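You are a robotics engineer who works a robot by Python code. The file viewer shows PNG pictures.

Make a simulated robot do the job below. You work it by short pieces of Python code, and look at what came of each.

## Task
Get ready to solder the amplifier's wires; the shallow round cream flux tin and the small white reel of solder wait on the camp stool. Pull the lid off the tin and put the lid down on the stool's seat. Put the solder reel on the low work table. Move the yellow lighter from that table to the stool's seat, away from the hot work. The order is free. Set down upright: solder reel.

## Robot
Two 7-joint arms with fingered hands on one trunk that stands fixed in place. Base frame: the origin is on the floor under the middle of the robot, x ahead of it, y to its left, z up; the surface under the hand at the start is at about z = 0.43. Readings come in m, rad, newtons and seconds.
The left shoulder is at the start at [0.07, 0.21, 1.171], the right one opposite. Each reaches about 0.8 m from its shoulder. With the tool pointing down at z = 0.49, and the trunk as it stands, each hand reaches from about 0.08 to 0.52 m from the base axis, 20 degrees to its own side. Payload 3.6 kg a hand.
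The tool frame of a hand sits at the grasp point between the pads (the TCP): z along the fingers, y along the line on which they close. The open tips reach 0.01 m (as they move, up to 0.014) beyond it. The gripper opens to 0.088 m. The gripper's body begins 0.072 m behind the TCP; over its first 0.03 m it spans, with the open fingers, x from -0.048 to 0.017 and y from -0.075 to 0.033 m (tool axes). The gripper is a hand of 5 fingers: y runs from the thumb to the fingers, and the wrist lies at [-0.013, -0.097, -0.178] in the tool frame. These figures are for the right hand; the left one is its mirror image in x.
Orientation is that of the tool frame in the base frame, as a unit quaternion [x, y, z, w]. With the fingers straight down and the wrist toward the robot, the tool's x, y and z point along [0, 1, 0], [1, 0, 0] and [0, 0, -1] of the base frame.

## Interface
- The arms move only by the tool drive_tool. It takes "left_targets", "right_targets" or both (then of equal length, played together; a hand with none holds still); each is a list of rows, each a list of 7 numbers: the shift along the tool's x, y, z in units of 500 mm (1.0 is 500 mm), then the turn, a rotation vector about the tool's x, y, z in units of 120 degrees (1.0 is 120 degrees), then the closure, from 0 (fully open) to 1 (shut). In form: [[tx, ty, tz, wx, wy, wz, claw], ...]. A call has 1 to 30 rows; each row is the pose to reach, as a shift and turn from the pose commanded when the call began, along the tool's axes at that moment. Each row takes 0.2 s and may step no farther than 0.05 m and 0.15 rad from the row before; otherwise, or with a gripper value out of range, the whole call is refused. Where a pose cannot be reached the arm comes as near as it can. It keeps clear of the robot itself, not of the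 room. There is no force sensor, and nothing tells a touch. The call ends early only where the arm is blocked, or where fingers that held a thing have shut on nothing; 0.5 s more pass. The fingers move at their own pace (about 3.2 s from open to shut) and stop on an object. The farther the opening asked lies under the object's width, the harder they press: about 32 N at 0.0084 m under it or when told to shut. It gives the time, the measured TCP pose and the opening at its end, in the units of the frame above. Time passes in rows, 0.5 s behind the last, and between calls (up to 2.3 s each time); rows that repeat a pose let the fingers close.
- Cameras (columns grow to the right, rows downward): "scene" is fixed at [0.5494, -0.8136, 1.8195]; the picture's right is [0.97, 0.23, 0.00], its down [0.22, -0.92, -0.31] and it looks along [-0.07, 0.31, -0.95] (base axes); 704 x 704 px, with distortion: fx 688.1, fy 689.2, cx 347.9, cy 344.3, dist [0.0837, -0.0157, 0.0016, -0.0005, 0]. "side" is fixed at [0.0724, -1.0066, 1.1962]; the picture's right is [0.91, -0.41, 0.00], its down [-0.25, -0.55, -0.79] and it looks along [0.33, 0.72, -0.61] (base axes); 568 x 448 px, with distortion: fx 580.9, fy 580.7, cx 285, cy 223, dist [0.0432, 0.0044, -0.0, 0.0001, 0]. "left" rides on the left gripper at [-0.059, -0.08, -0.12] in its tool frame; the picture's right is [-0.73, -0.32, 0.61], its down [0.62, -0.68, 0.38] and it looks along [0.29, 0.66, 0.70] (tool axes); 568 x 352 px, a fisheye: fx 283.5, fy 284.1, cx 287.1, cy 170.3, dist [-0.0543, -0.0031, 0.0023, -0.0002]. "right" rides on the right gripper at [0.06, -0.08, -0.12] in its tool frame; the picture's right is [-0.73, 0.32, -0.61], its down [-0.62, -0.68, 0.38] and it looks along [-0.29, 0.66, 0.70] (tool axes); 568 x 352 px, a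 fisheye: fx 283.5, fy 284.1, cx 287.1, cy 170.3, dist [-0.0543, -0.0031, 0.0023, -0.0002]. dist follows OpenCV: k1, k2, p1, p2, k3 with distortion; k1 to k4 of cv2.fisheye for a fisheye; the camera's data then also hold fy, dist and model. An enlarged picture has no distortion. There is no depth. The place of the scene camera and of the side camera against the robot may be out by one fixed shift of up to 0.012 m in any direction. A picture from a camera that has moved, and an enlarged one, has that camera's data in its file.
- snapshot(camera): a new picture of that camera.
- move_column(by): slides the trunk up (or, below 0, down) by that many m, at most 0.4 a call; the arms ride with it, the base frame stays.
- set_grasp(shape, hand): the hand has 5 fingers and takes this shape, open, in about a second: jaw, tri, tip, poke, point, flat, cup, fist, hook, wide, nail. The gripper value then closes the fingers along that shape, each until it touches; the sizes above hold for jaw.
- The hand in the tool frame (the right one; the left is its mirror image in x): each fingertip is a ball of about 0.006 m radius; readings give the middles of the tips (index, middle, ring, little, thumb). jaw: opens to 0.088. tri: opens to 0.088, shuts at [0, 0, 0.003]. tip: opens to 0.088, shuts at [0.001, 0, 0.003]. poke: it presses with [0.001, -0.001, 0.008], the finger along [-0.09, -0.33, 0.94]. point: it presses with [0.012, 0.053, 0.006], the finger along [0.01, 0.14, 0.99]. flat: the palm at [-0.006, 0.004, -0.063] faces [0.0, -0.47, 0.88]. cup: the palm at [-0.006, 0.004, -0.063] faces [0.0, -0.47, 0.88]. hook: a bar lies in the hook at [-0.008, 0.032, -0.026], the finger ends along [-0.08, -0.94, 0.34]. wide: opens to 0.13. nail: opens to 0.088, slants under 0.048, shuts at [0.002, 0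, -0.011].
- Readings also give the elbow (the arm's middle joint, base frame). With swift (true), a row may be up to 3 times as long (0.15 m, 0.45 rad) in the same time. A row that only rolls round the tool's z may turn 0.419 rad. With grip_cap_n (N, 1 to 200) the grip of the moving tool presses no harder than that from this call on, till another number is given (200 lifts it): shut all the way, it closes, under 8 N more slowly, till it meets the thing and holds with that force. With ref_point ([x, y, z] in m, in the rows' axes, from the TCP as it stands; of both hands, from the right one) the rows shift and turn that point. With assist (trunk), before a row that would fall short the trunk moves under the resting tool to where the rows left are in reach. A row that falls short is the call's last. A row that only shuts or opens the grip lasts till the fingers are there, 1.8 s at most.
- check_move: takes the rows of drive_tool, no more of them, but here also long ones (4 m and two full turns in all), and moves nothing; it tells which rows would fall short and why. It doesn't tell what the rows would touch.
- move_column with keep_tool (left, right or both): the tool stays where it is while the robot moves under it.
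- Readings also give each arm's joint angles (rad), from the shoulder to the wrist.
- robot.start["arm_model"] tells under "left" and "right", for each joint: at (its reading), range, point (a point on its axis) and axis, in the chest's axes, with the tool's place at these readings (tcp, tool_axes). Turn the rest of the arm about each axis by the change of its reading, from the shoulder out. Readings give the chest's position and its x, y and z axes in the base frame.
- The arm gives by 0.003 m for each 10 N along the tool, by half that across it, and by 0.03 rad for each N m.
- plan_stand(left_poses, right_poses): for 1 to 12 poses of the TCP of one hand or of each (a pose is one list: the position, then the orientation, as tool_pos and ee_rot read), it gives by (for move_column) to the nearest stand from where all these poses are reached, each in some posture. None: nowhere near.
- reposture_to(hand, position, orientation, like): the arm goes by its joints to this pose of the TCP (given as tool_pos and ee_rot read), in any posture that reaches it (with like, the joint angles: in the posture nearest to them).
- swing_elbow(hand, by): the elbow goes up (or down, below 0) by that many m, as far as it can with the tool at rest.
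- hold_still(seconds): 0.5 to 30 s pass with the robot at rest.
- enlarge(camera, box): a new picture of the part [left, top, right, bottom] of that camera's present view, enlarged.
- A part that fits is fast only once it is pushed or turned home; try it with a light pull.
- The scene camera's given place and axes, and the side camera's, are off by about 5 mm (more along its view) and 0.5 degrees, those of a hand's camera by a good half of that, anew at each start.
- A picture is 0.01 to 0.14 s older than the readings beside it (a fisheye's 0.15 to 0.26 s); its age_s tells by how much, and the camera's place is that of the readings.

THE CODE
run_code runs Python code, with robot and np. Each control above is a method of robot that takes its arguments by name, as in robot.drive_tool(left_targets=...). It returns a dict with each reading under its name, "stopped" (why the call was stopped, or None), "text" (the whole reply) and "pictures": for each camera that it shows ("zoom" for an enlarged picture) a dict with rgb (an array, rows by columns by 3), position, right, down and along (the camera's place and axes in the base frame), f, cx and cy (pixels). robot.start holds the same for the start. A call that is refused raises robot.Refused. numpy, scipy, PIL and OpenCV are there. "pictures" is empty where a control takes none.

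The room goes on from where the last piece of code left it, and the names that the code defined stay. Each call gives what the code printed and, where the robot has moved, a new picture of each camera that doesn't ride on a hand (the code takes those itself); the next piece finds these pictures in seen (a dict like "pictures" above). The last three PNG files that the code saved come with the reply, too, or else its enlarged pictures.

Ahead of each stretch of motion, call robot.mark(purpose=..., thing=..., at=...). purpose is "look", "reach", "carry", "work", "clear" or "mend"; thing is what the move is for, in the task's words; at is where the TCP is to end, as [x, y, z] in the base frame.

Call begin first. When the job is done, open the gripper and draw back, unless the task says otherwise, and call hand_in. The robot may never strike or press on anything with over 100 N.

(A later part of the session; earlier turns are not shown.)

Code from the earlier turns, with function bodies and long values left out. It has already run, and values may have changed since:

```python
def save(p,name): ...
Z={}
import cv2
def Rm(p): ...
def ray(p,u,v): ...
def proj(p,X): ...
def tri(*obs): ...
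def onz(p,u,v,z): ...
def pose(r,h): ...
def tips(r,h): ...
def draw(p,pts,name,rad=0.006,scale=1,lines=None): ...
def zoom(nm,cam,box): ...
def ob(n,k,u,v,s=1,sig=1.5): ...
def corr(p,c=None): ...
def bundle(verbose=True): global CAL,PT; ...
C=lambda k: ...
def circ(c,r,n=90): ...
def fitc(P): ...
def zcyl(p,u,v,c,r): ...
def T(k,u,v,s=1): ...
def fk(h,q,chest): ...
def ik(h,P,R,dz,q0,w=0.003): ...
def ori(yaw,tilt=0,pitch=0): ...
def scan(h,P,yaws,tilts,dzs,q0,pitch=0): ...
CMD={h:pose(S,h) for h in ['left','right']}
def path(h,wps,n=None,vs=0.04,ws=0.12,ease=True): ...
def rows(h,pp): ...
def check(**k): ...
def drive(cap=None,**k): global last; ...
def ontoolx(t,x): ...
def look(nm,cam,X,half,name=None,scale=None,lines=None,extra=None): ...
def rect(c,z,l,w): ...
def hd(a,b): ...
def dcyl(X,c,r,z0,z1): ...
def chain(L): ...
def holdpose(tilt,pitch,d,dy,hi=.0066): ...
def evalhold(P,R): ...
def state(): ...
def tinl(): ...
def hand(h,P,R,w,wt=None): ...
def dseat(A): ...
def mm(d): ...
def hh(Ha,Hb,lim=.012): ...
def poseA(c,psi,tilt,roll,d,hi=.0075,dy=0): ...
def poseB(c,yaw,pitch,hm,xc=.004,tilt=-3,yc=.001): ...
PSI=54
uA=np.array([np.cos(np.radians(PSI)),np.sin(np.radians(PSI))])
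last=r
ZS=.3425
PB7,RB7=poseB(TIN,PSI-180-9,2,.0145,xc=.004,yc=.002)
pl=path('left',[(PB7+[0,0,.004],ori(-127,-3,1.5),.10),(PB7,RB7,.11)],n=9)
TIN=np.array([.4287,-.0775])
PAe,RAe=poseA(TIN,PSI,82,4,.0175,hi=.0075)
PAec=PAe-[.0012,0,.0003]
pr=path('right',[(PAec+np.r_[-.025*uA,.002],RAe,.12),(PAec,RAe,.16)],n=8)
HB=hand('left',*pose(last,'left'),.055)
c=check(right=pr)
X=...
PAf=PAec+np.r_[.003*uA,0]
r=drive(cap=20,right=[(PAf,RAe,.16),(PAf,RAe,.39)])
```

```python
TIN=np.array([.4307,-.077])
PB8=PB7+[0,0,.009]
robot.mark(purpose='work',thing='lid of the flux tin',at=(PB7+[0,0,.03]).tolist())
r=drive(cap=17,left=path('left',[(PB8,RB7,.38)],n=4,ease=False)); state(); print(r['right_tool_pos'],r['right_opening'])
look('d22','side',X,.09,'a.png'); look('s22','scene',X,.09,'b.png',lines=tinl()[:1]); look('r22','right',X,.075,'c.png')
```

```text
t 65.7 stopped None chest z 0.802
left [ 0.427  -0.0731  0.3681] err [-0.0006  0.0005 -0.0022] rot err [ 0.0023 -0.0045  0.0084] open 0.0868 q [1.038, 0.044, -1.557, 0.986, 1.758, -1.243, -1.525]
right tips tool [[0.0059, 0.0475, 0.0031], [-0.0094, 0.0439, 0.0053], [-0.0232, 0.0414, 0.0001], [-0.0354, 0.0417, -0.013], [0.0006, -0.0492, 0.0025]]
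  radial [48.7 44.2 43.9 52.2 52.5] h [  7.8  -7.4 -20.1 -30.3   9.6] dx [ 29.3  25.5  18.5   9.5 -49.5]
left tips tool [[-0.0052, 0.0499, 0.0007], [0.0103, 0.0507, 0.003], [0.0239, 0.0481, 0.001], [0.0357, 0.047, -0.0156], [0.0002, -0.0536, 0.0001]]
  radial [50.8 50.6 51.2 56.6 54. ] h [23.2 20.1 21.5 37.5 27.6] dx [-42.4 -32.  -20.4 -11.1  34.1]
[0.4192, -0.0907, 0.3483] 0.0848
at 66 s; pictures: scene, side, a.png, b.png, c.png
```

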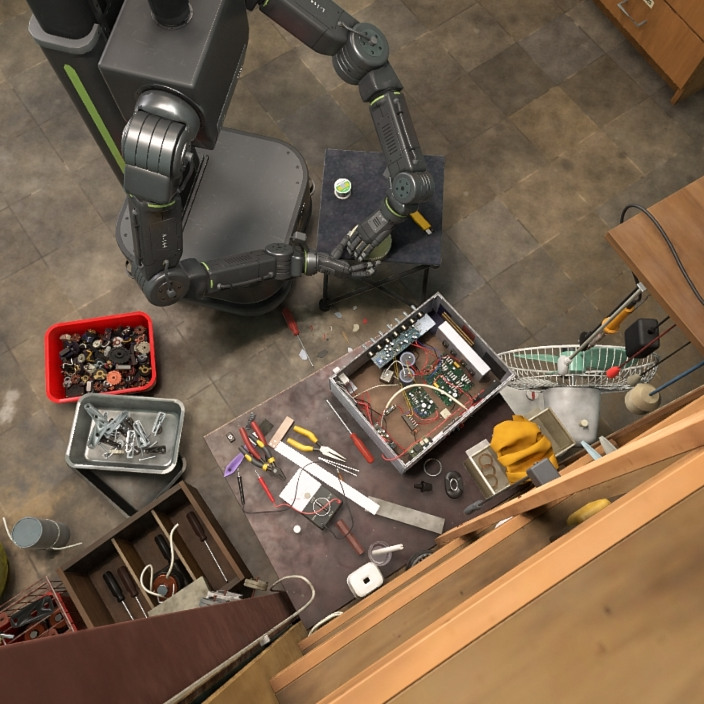

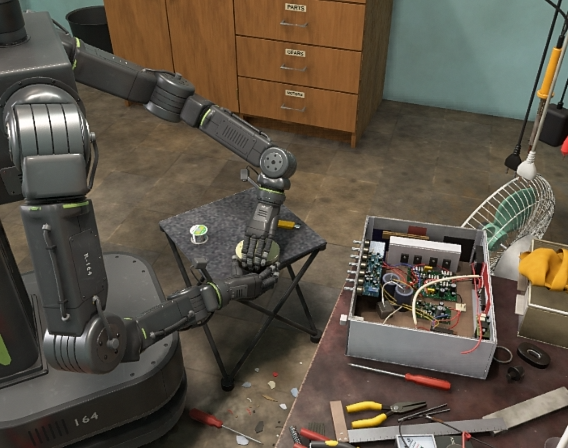

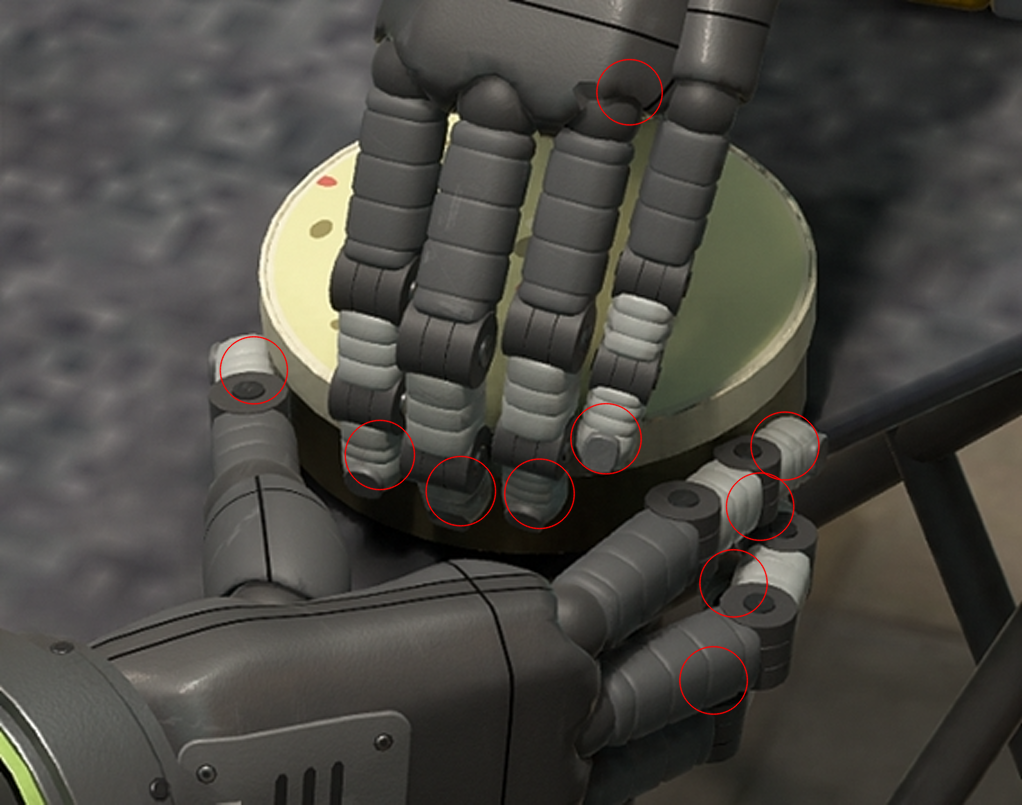

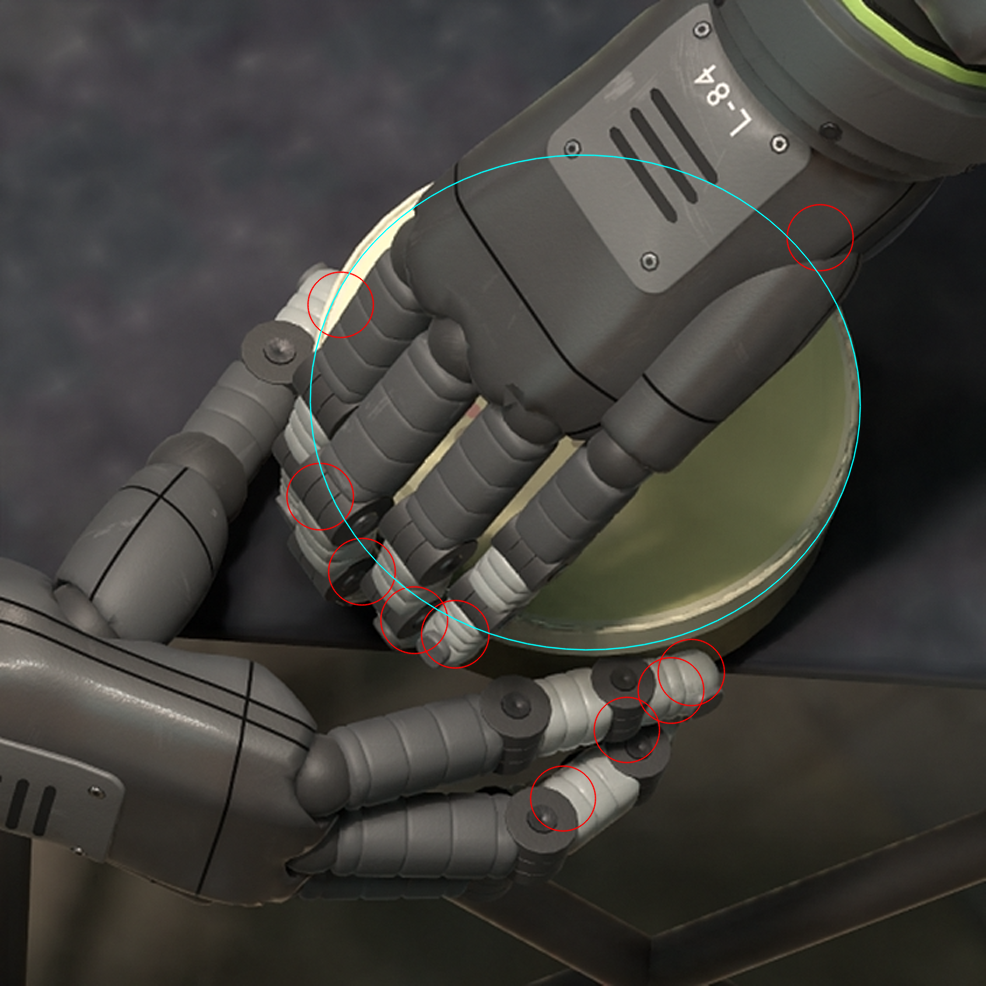

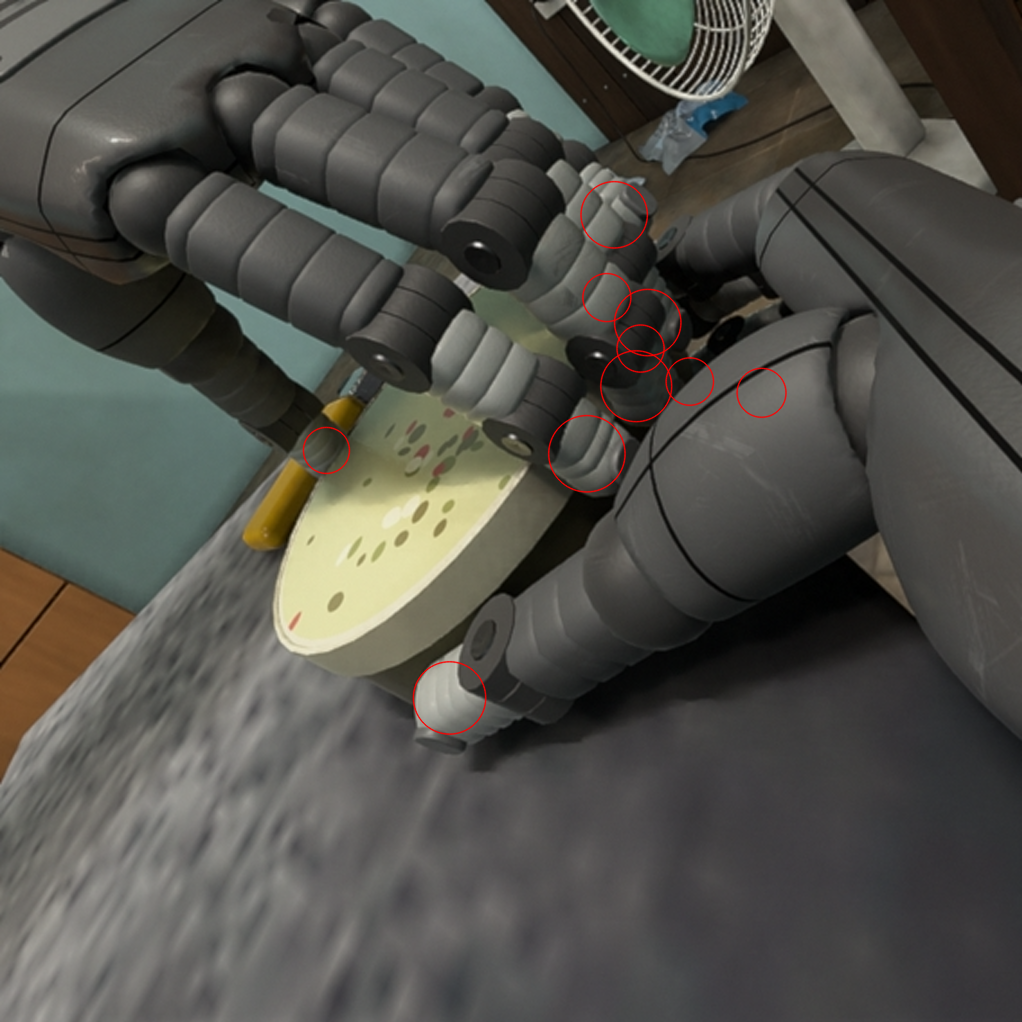

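```python
tl=tips(last,'left')
look('l22','left',[*TIN,.365],.07,'a.png',lines=tinl()[:1]); look('b','right',tl[4],.025,'b.png',lines=tinl()[:1]); look('d23','side',[*TIN,.355],.062,'c.png',lines=tinl())
for k,(a,b) in {'20':((319,199),(311,630)),'21':((331,191),(307,619)),'22':((327,181),(295,620))}.items(): print(k,tri(T('d'+k,*a,1.8),T('r'+k,*b,1.8)))
for k,(a,b) in {'20':((314,249),(356,611)),'21':((325,241),(351,602)),'22':((321,228),(335,602))}.items(): print(k,tri(T('d'+k,*a,1.8),T('r'+k,*b,1.8)))
```

```text
20 (array([ 0.4025, -0.0395,  0.3687]), [0.0004, 0.0004])
21 (array([ 0.4052, -0.0384,  0.3689]), [0.0004, 0.0004])
22 (array([ 0.4051, -0.0369,  0.3701]), [0.0005, 0.0005])
20 (array([ 0.3966, -0.0523,  0.3687]), [0.0005, 0.0005])
21 (array([ 0.3992, -0.0512,  0.3688]), [0.0005, 0.0005])
22 (array([ 0.3992, -0.0495,  0.3705]), [0.0006, 0.0006])
at 66 s; pictures: a.png, b.png, c.png
```

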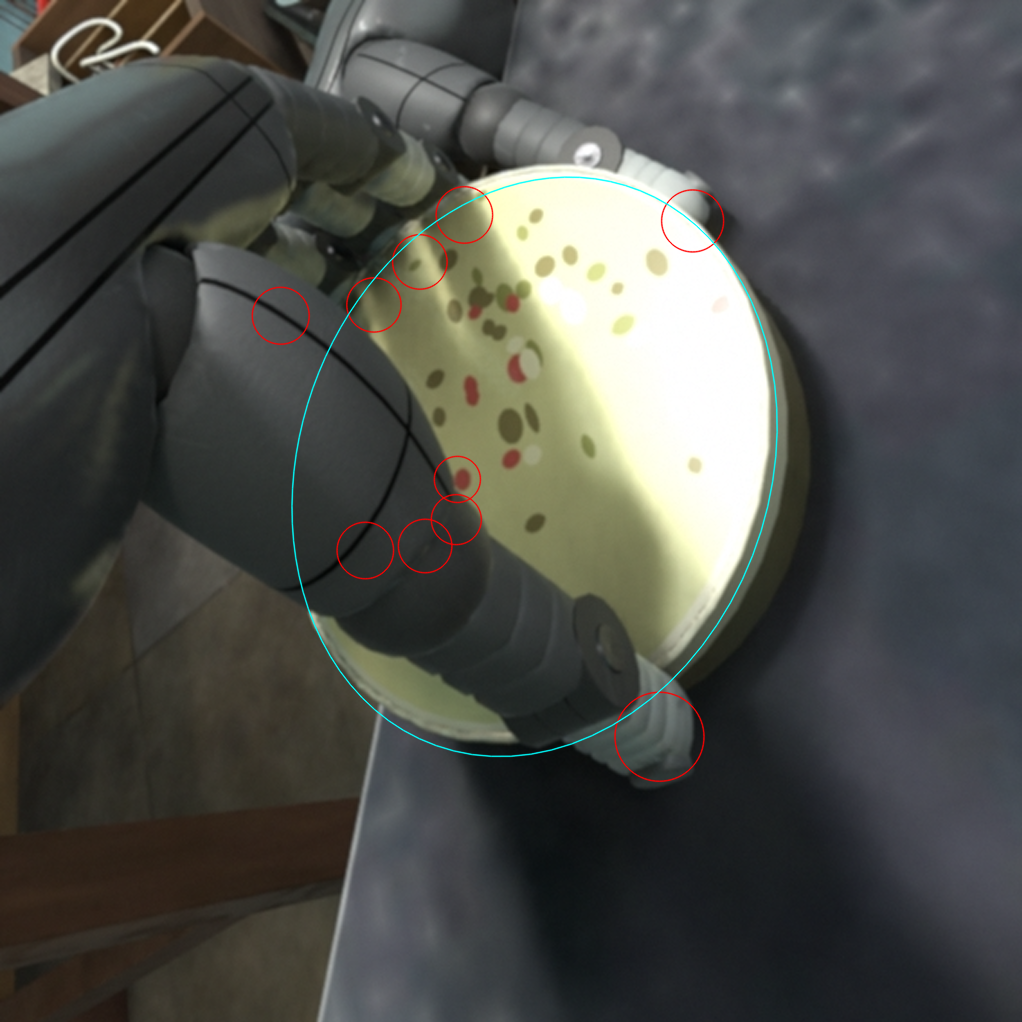

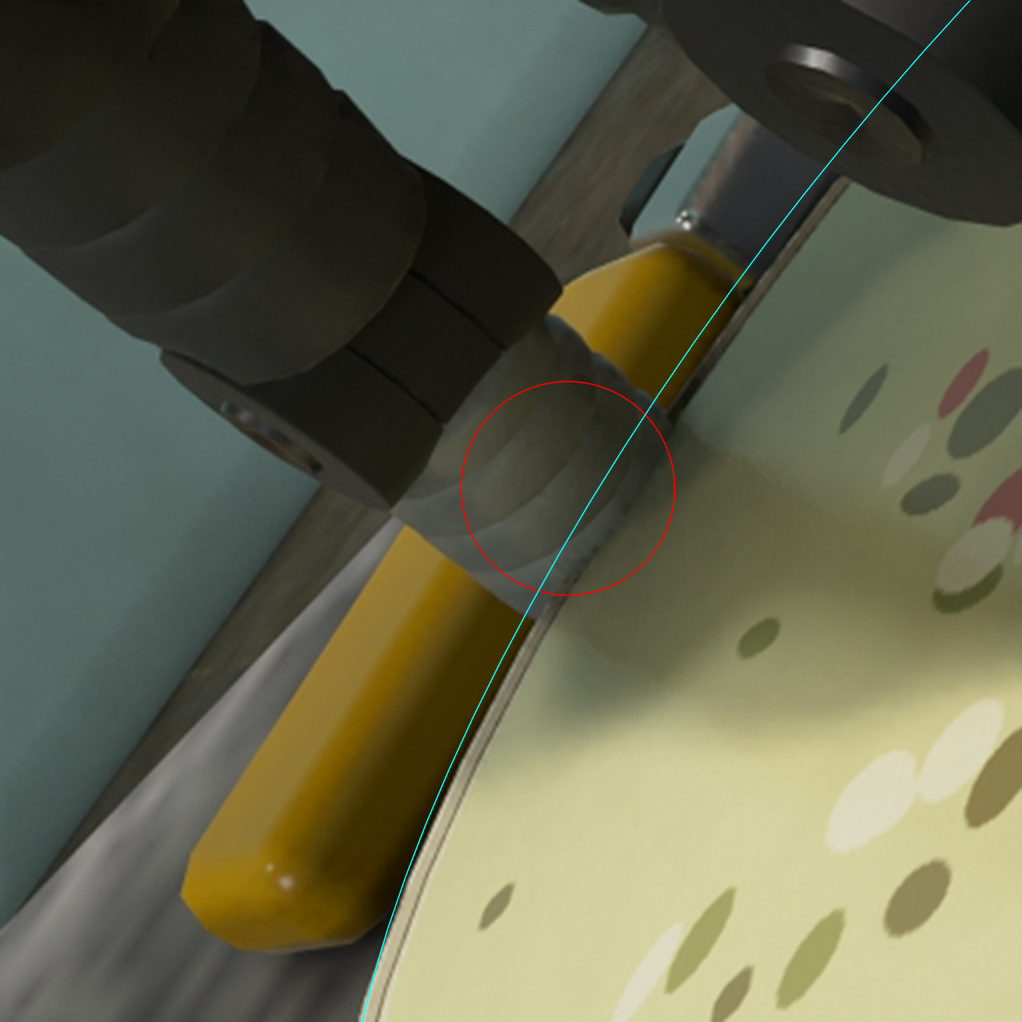

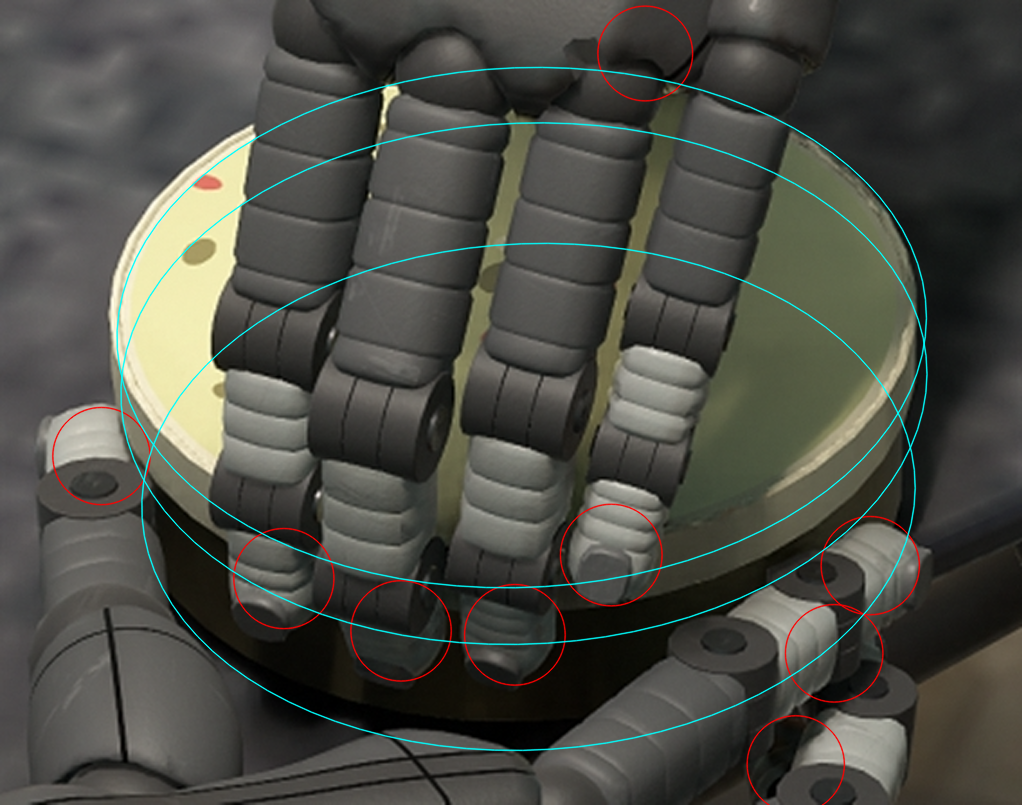

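```python
PAg=PAf+[0,0,-.003]
robot.mark(purpose='work',thing='flux tin',at=PAg.tolist())
r=drive(cap=25,right=path('right',[(PAg,RAe,.39)],n=3,ease=False)); state(); print('left',pose(r,'left')[0]-CMD['left'][0],r['left_opening'])
def three(k):
    look('d'+k,'side',[*TIN,.357],.068,'a.png'); look('l'+k,'left',[*TIN,.365],.07,'b.png'); look('r'+k,'right',X,.075,'c.png')
three('24')
```

```text
t 66.9 stopped None chest z 0.802
right [ 0.4178 -0.0915  0.3466] err [-0.0012 -0.0023  0.0011] rot err [-0.0053  0.0113  0.0068] open 0.0825 q [-0.171, 0.49, -0.738, 1.567, 1.279, 0.496, 0.648]
right tips tool [[0.0059, 0.0475, 0.0031], [-0.0094, 0.0439, 0.0053], [-0.0232, 0.0414, 0.0001], [-0.0354, 0.0417, -0.013], [0.0019, -0.0483, 0.0012]]
  radial [48.4 44.  44.  52.9 53. ] h [  5.9  -9.3 -21.9 -32.    9.4] dx [ 28.   24.1  17.    7.9 -50.8]
left tips tool [[-0.0057, 0.0489, 0.0009], [0.0089, 0.0493, 0.0035], [0.0232, 0.0477, 0.0012], [0.0357, 0.047, -0.0156], [0.0005, -0.0544, -0.0003]]
  radial [50.3 49.7 51.4 57.5 54.1] h [23.7 20.3 21.9 38.  29. ] dx [-42.1 -32.  -20.7 -11.2  35. ]
left [-0.0005 -0.0004 -0.0014] 0.0904
at 67 s; pictures: scene, side, a.png, b.png, c.png
```

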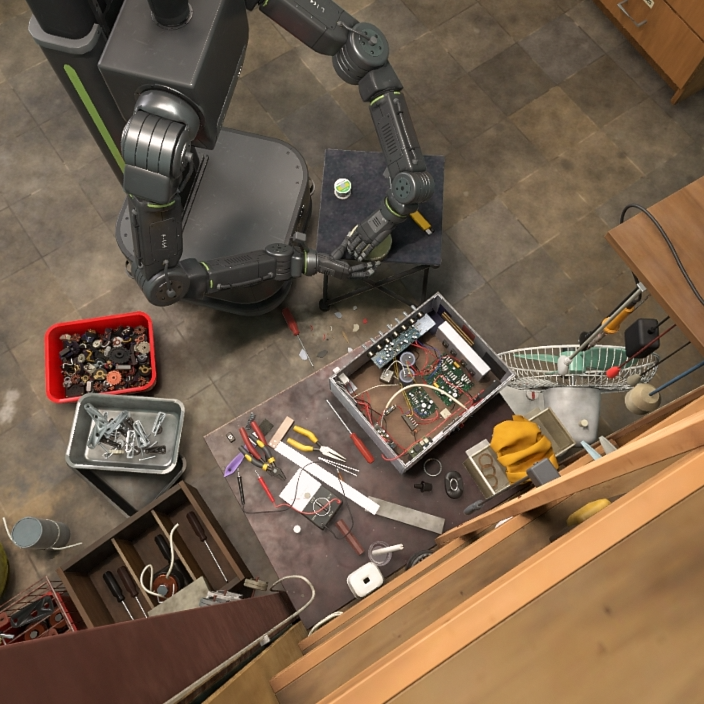

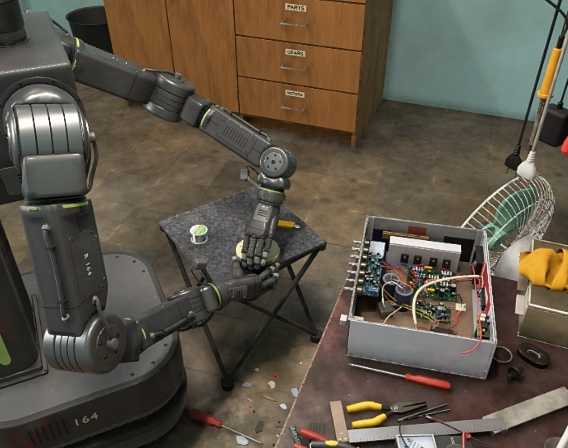

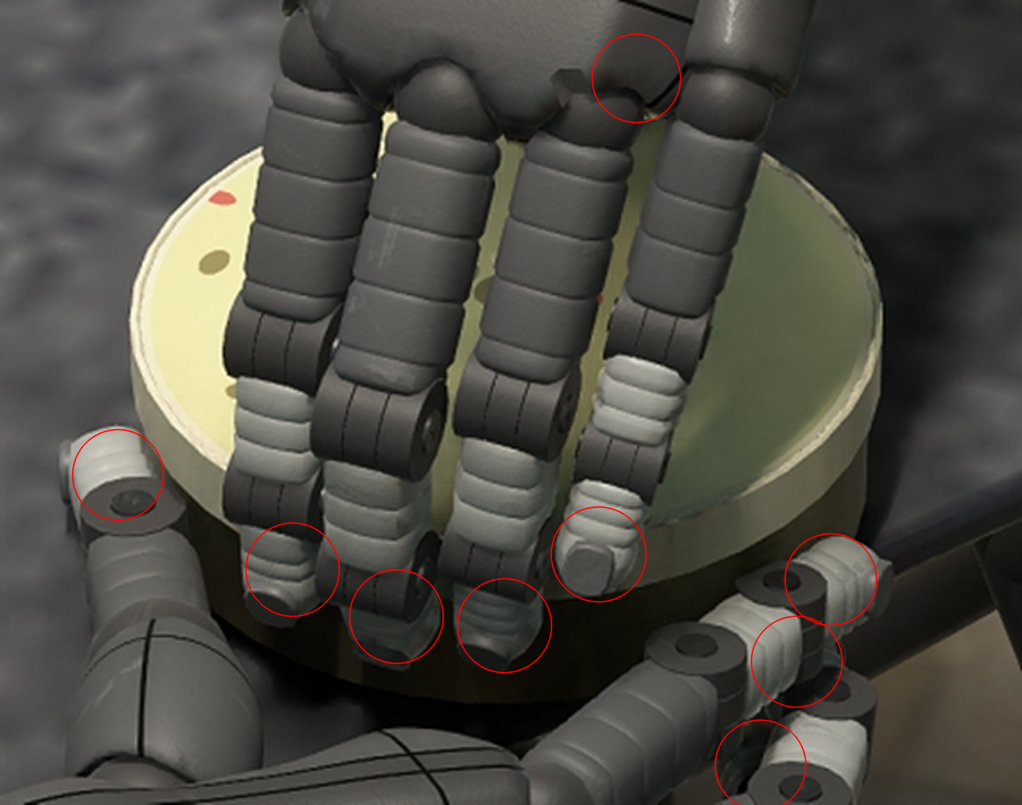

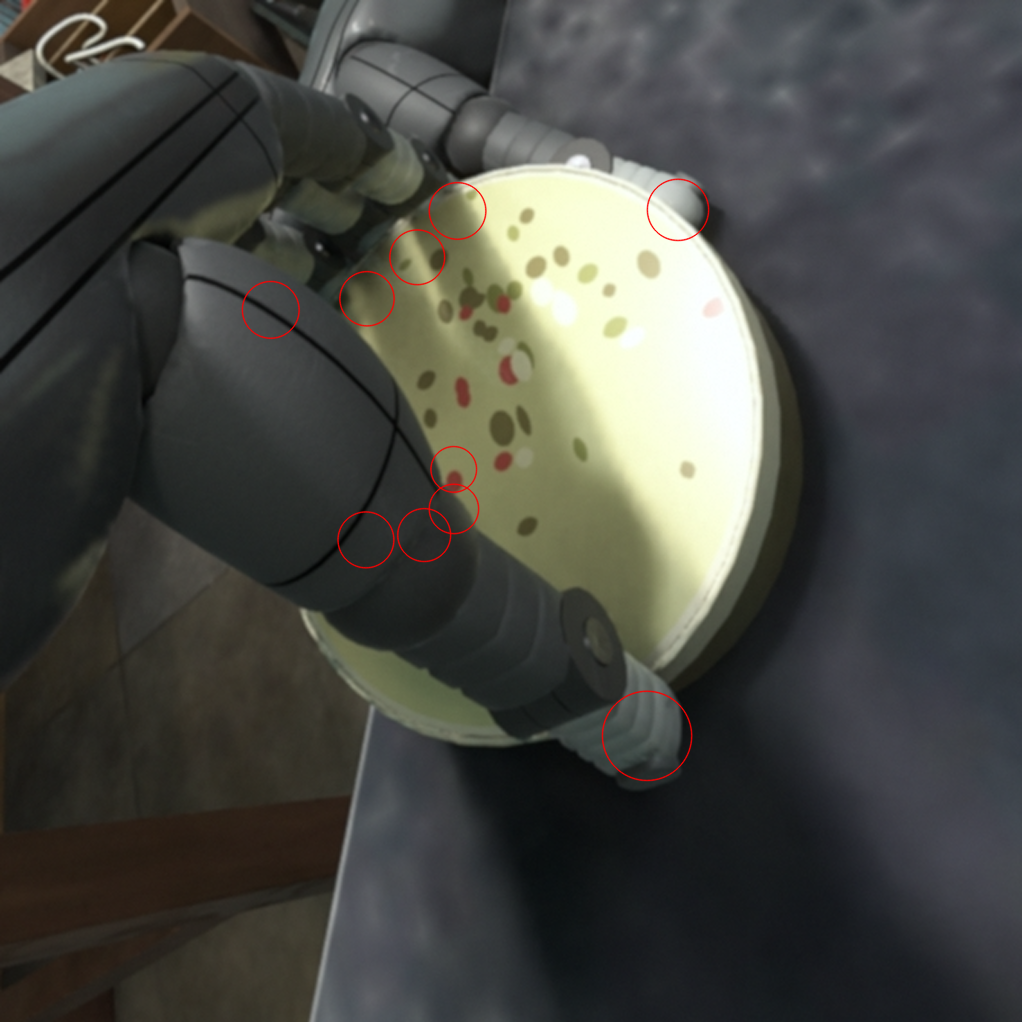

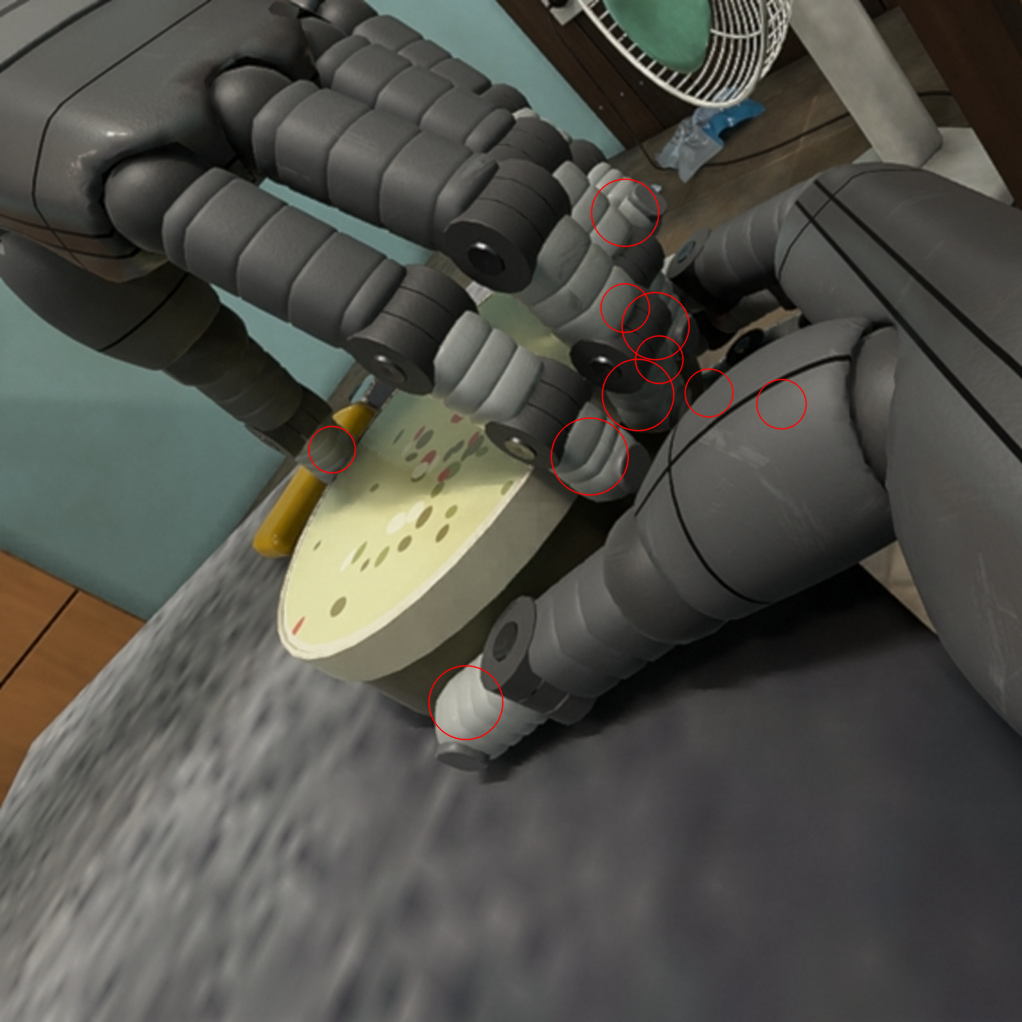

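```python
look('d25','side',X,.09,'a.png'); look('s25','scene',X,.09,'b.png')
def track(k0,k1,u,v,s,hw=9):
    a=cv2.cvtColor(Z[k0]['rgb'],cv2.COLOR_RGB2GRAY); b=cv2.cvtColor(Z[k1]['rgb'],cv2.COLOR_RGB2GRAY)
    a=cv2.resize(a,None,fx=4,fy=4,interpolation=cv2.INTER_CUBIC); b=cv2.resize(b,None,fx=4,fy=4,interpolation=cv2.INTER_CUBIC)
    x,y=int(u/s*4),int(v/s*4); h=hw*4; W=110
    x0,y0=max(0,x-h-W),max(0,y-h-W)
    m=cv2.matchTemplate(b[y0:y+h+W,x0:x+h+W],a[y-h:y+h,x-h:x+h],cv2.TM_CCOEFF_NORMED); _,mx,_,l=cv2.minMaxLoc(m)
    return u+(x0+l[0]+h-x)*s/4, v+(y0+l[1]+h-y)*s/4
for n,d,s in [('A idx DIP',(747,456),(622,680)),('A idx PIP',(686,503),(515,707)),('A mid PIP',(757,603),(542,817)),('A thumb IP',(260,395),(287,359)),('A palm screw',(385,741),(96,792)),('B mid PIP',(486,377),(364,538)),('B little nail',(608,477),(438,666))]:
    P=[tri(T('d'+k,*track('d21','d'+k,*d,1.8),1.8),T('s'+k,*track('s21','s'+k,*s,1.4),1.4)) for k in ['21','22','25']]
    print(n,P[0][0],[((p[0]-P[0][0])*1000).round(1) for p in P[1:]],[p[1][0] for p in P])
print('spot',track('d21','d22',325,241,1.8),track('d21','d25',325,241,1.8))
print('20->21 A screw',tri(T('d20',374,748,1.8),T('s20',82,794,1.4))[0],'B',tri(T('d20',483,376,1.8),T('s20',360,538,1.4))[0])
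```

```text
A idx DIP [ 0.449  -0.1245  0.3588] [array([ -4.9, -11.9,  12.9]), array([-0.7,  0.3, -0.6])] [0.0001, 0.0001, 0.0001]
A idx PIP [ 0.4321 -0.1368  0.3642] [array([-0. , -0.3,  1.3]), array([-0.6,  0. , -0.8])] [0.0003, 0.0003, 0.0003]
A mid PIP [ 0.4401 -0.149   0.3479] [array([ 0.1, -0.6,  0.7]), array([-0.4, -0.6, -1.7])] [0.0, 0.0001, 0.0]
A thumb IP [ 0.3759 -0.0783  0.363 ] [array([-2.1,  0.5,  1.8]), array([-0.3, -1.2, -0.2])] [0.0002, 0.0002, 0.0002]
A palm screw [ 0.3633 -0.1707  0.3646] [array([-0.1, -0.1,  0.2]), array([-0.4, -0.2, -1.7])] [0.0003, 0.0003, 0.0002]
B mid PIP [ 0.4011 -0.1251  0.3946] [array([-0.6,  0.3,  5.2]), array([-0.9,  0.6,  5.5])] [0.0, 0.0, 0.0]
B little nail [ 0.4178 -0.1374  0.3759] [array([-1. ,  0.3,  5.6]), array([-1.3,  0. ,  6.3])] [0.0001, 0.0001, 0.0001]
spot (320.95, 228.4) (322.3, 223.0)
20->21 A screw [ 0.361  -0.1718  0.3648] B [ 0.4005 -0.1256  0.3954]
at 67 s; pictures: a.png, b.png
```

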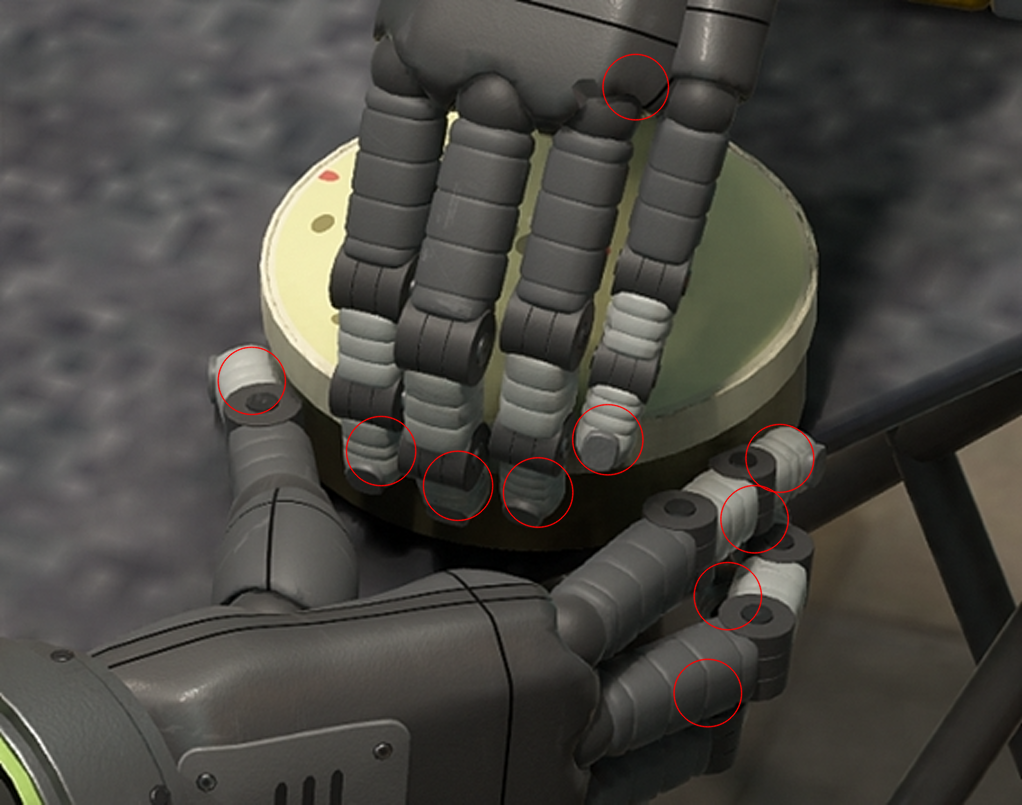

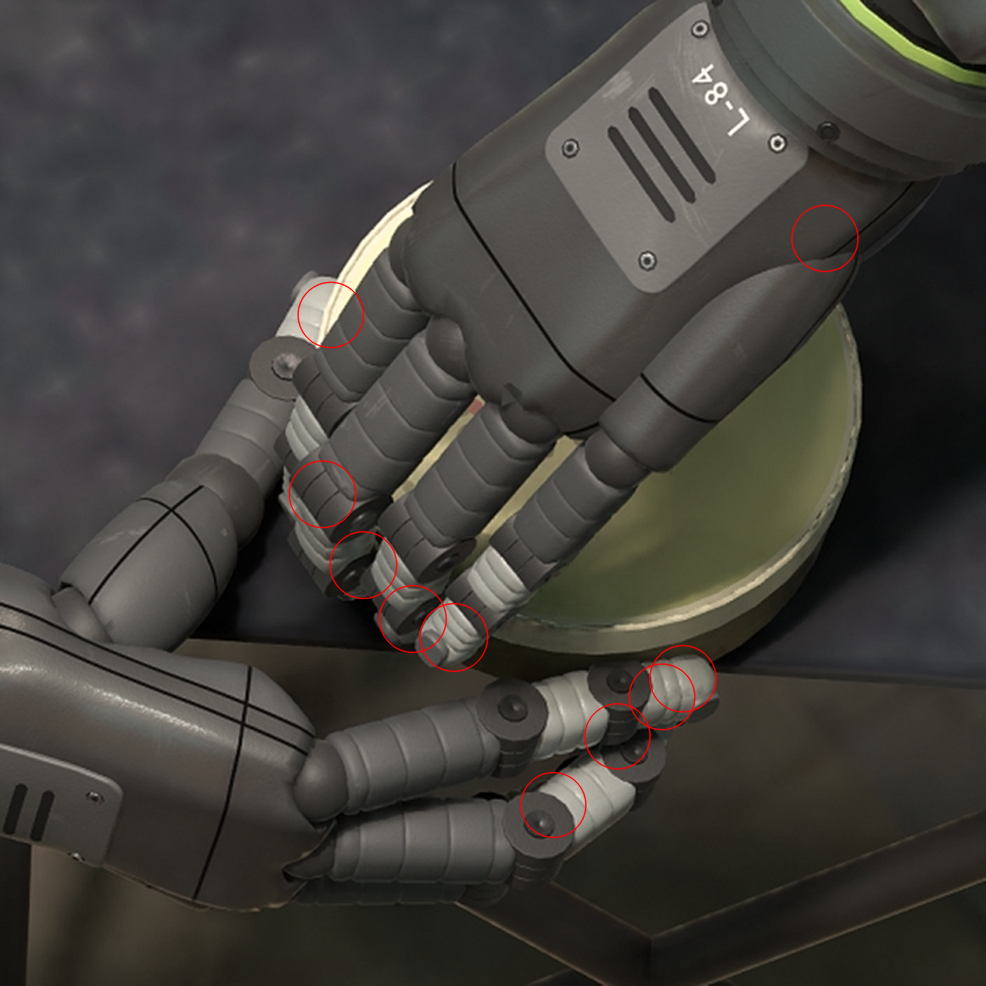

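```python
robot.mark(purpose='mend',thing='flux tin and its lid',at=PB7.tolist())
PAh=PAf+[0,0,.0025]
pl=[(PB7+[0,0,.005],RB7,.38),(PB7+[0,0,.002],RB7,.38),(PB7+[0,0,.001],RB7,.15),(PB7,RB7,.15)]
pr=[(PAg,RAe,.2),(PAg+[0,0,.001],RAe,.2),(PAf,RAe,.2),(PAh,RAe,.2)]
r=drive(left=pl,right=pr); state()
look('d26','side',X,.09,'a.png',lines=tinl()); look('s26','scene',X,.09,'b.png',lines=tinl()[:1]); look('r26','right',X,.075,'c.png')
```

```text
t 68.3 stopped None chest z 0.8019
left [ 0.4267 -0.0752  0.3615] err [-0.0009 -0.0016  0.0002] rot err [-0.0017  0.0016  0.0068] open 0.1122 q [1.026, 0.028, -1.552, 0.948, 1.759, -1.243, -1.555]
right [ 0.4181 -0.0898  0.3502] err [-0.0009 -0.0006 -0.0008] rot err [0.0003 0.003  0.0048] open 0.1006 q [-0.175, 0.487, -0.737, 1.58, 1.278, 0.501, 0.644]
right tips tool [[0.0045, 0.057, -0.0014], [-0.0093, 0.0573, -0.0009], [-0.023, 0.059, -0.0041], [-0.035, 0.0514, -0.0182], [0.0007, -0.0576, -0.003]]
  radial [57.7 57.5 60.2 61.7 63.4] h [  8.3  -5.5 -18.7 -28.   12.9] dx [ 33.1  31.6  29.2  13.3 -60.5]
left tips tool [[-0.0048, 0.0609, -0.0064], [0.0103, 0.0584, -0.0025], [0.0222, 0.0575, -0.0037], [0.0368, 0.0537, -0.0199], [0.0, -0.062, -0.0045]]
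  radial [63.2 60.3 61.8 65.2 60.4] h [23.7 19.1 19.7 35.2 25.5] dx [-50.1 -37.7 -28.6 -15.3  39.7]
at 68 s; pictures: scene, side, a.png, b.png, c.png
```

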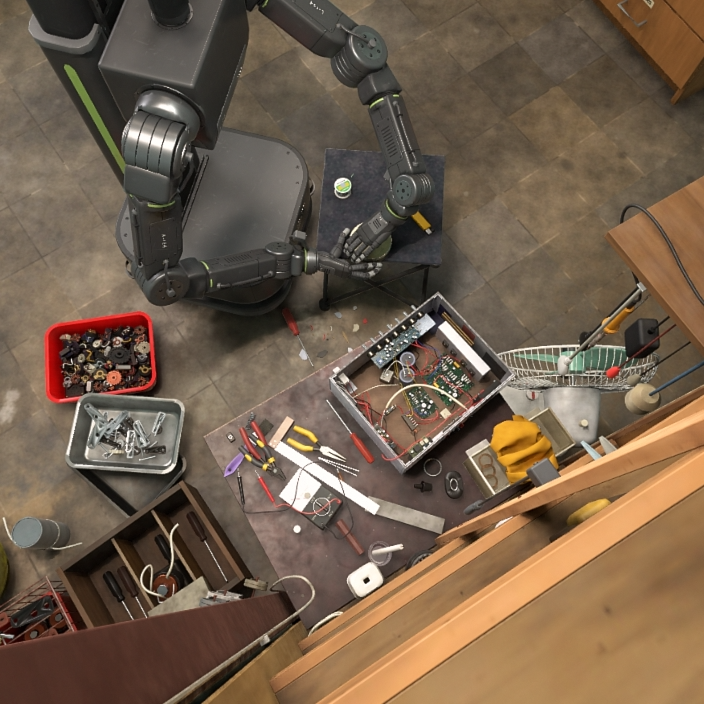

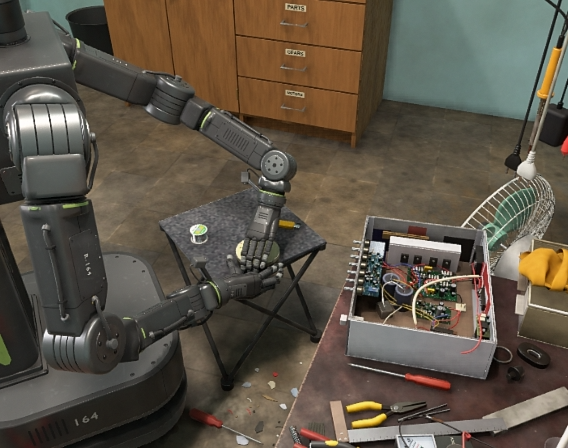

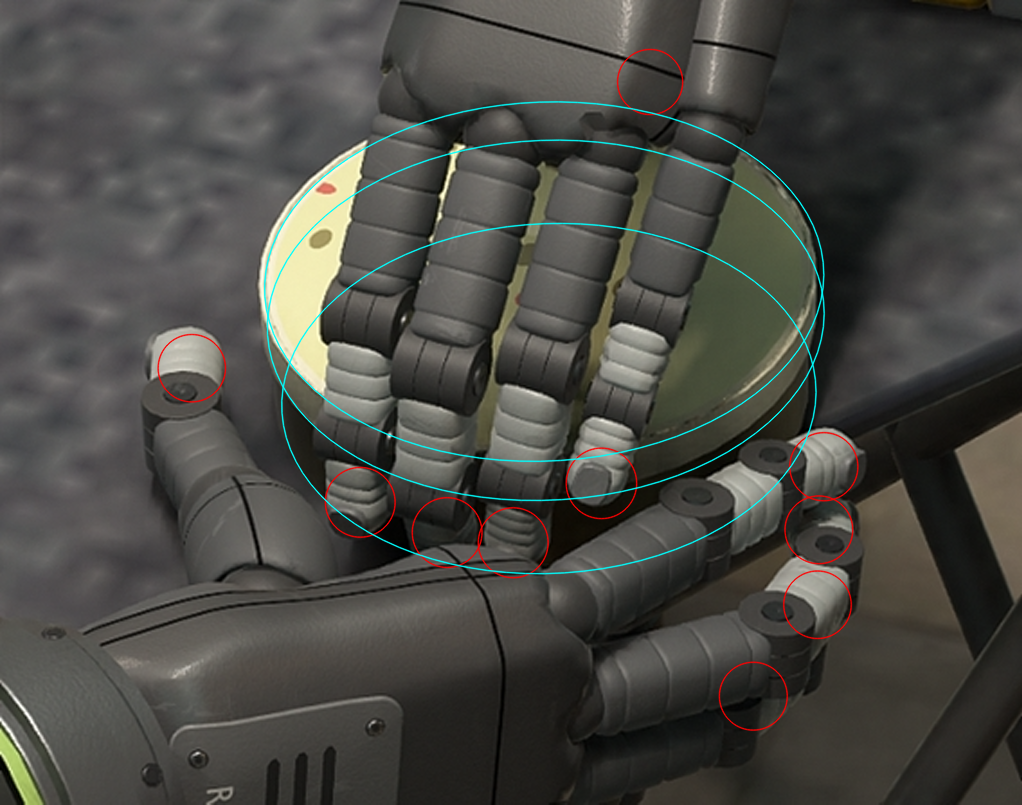

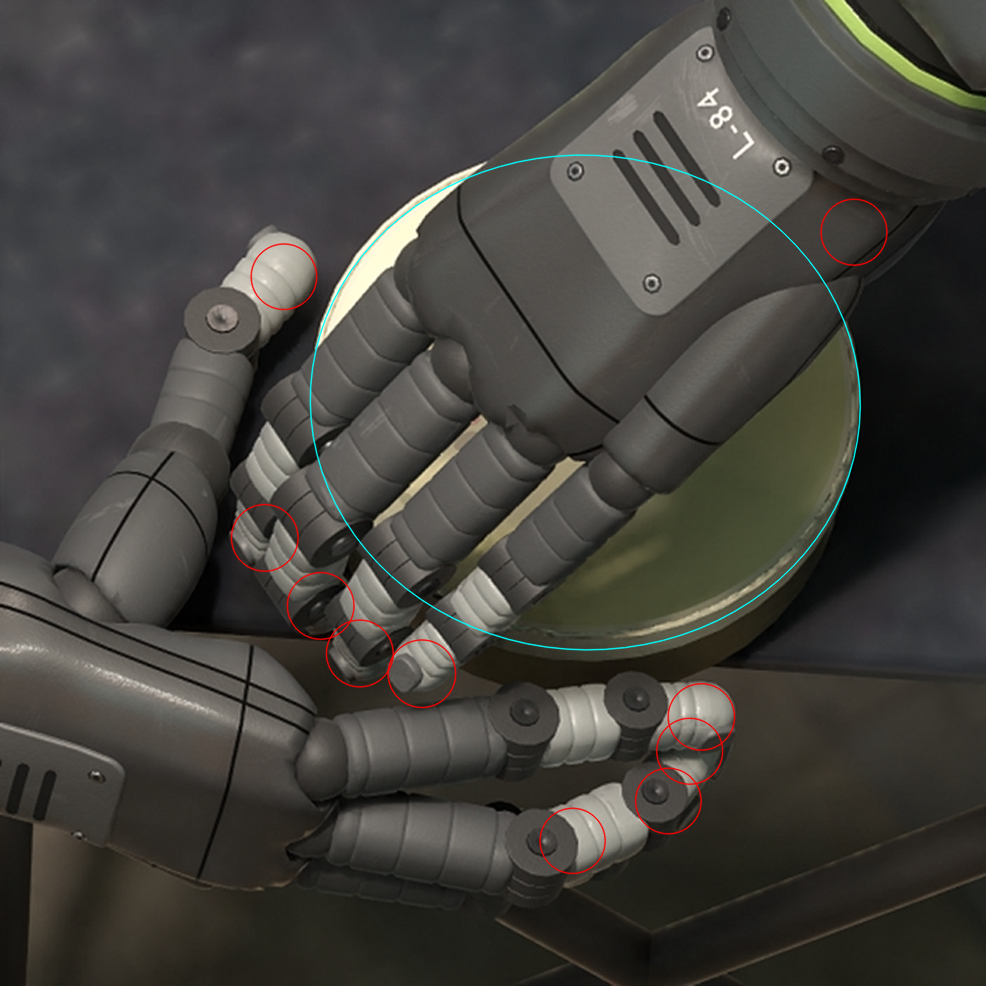

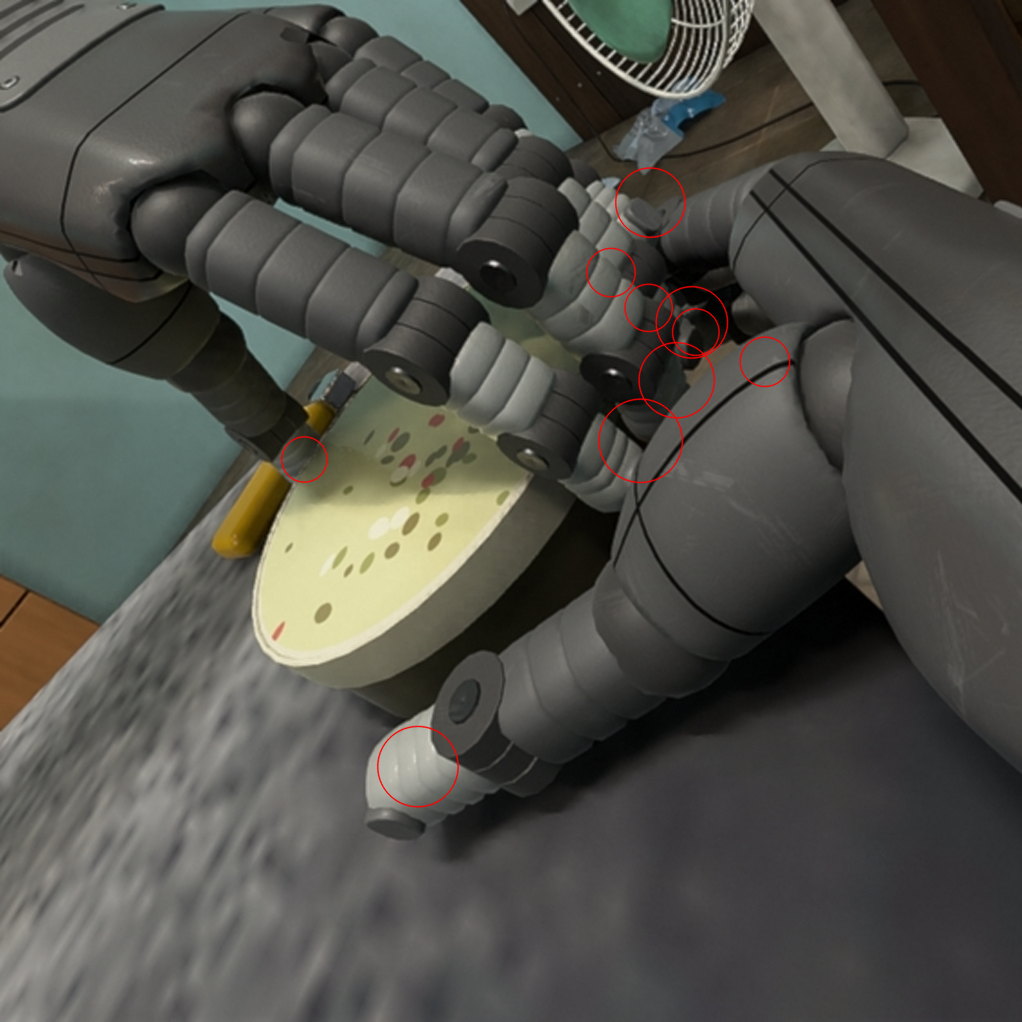

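```python
TIN=np.array([.4303,-.0757])
PB9,RB9=poseB(TIN,PSI-180-9,-1.5,.0135,xc=.004,yc=0.); print(PB9)
robot.mark(purpose='mend',thing='lid of the flux tin',at=PB9.tolist())
r=drive(cap=13,left=[(PB9,RB9,.15),(PB9,RB9,.40)]); state()
PB10=PB9+np.r_[-.0065*uA,0]
r=drive(left=path('left',[(PB10,RB9,.40)],n=3,ease=False)); TIN=TIN-.0075*uA; state()
look('d27','side',X,.09,'a.png',lines=tinl()[:1]); look('s27','scene',X,.09,'b.png',lines=tinl()[:1]); look('r27','right',X,.075,'c.png')
```

```text
[ 0.4275 -0.0729  0.3571]
t 69.7 stopped None chest z 0.802
left [ 0.4263 -0.0726  0.3586] err [-0.0012  0.0003  0.0015] rot err [-0.0126  0.0005  0.0029] open 0.0959 q [1.0, 0.023, -1.515, 0.887, 1.806, -1.269, -1.639]
right tips tool [[0.0053, 0.0553, -0.0013], [-0.0093, 0.0573, -0.0009], [-0.023, 0.059, -0.0041], [-0.0359, 0.0538, -0.0198], [-0.0001, -0.058, -0.0032]]
  radial [57.3 58.8 61.6 66.1 63.2] h [  9.4  -5.2 -18.4 -28.6  12.2] dx [ 32.3  32.1  29.7  14.6 -60.7]
left tips tool [[-0.0051, 0.0555, -0.001], [0.0107, 0.0532, 0.0014], [0.0228, 0.0489, -0.0006], [0.0346, 0.0455, -0.0138], [0.0, -0.0561, -0.0022]]
  radial [56.9 54.1 52.6 54.7 55.7] h [19.3 16.1 17.4 30.  16.3] dx [-46.6 -33.9 -22.2 -10.8  35.6]
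t 70.9 stopped None chest z 0.802
left [ 0.4227 -0.0799  0.3585] err [-0.001  -0.0018  0.0014] rot err [-0.0099  0.0016  0.0028] open 0.0962 q [0.998, 0.016, -1.517, 0.899, 1.798, -1.262, -1.62]
right tips tool [[0.0046, 0.0574, -0.0009], [-0.0093, 0.0573, -0.0009], [-0.023, 0.059, -0.0041], [-0.0359, 0.0538, -0.0198], [-0.0001, -0.058, -0.0032]]
  radial [57.3 56.7 58.8 61.4 61. ] h [  8.5  -5.2 -18.4 -28.6  12.2] dx [ 38.6  36.6  34.2  19.1 -56.2]
left tips tool [[-0.0051, 0.0555, -0.001], [0.0107, 0.0532, 0.0014], [0.0228, 0.0489, -0.0006], [0.0362, 0.0462, -0.0151], [-0.0009, -0.0553, -0.002]]
  radial [57.  54.6 53.4 57.3 54.6] h [19.1 15.9 17.2 31.  16.1] dx [-45.8 -33.1 -21.4  -9.2  35.2]
at 71 s; pictures: scene, side, a.png, b.png, c.png
```

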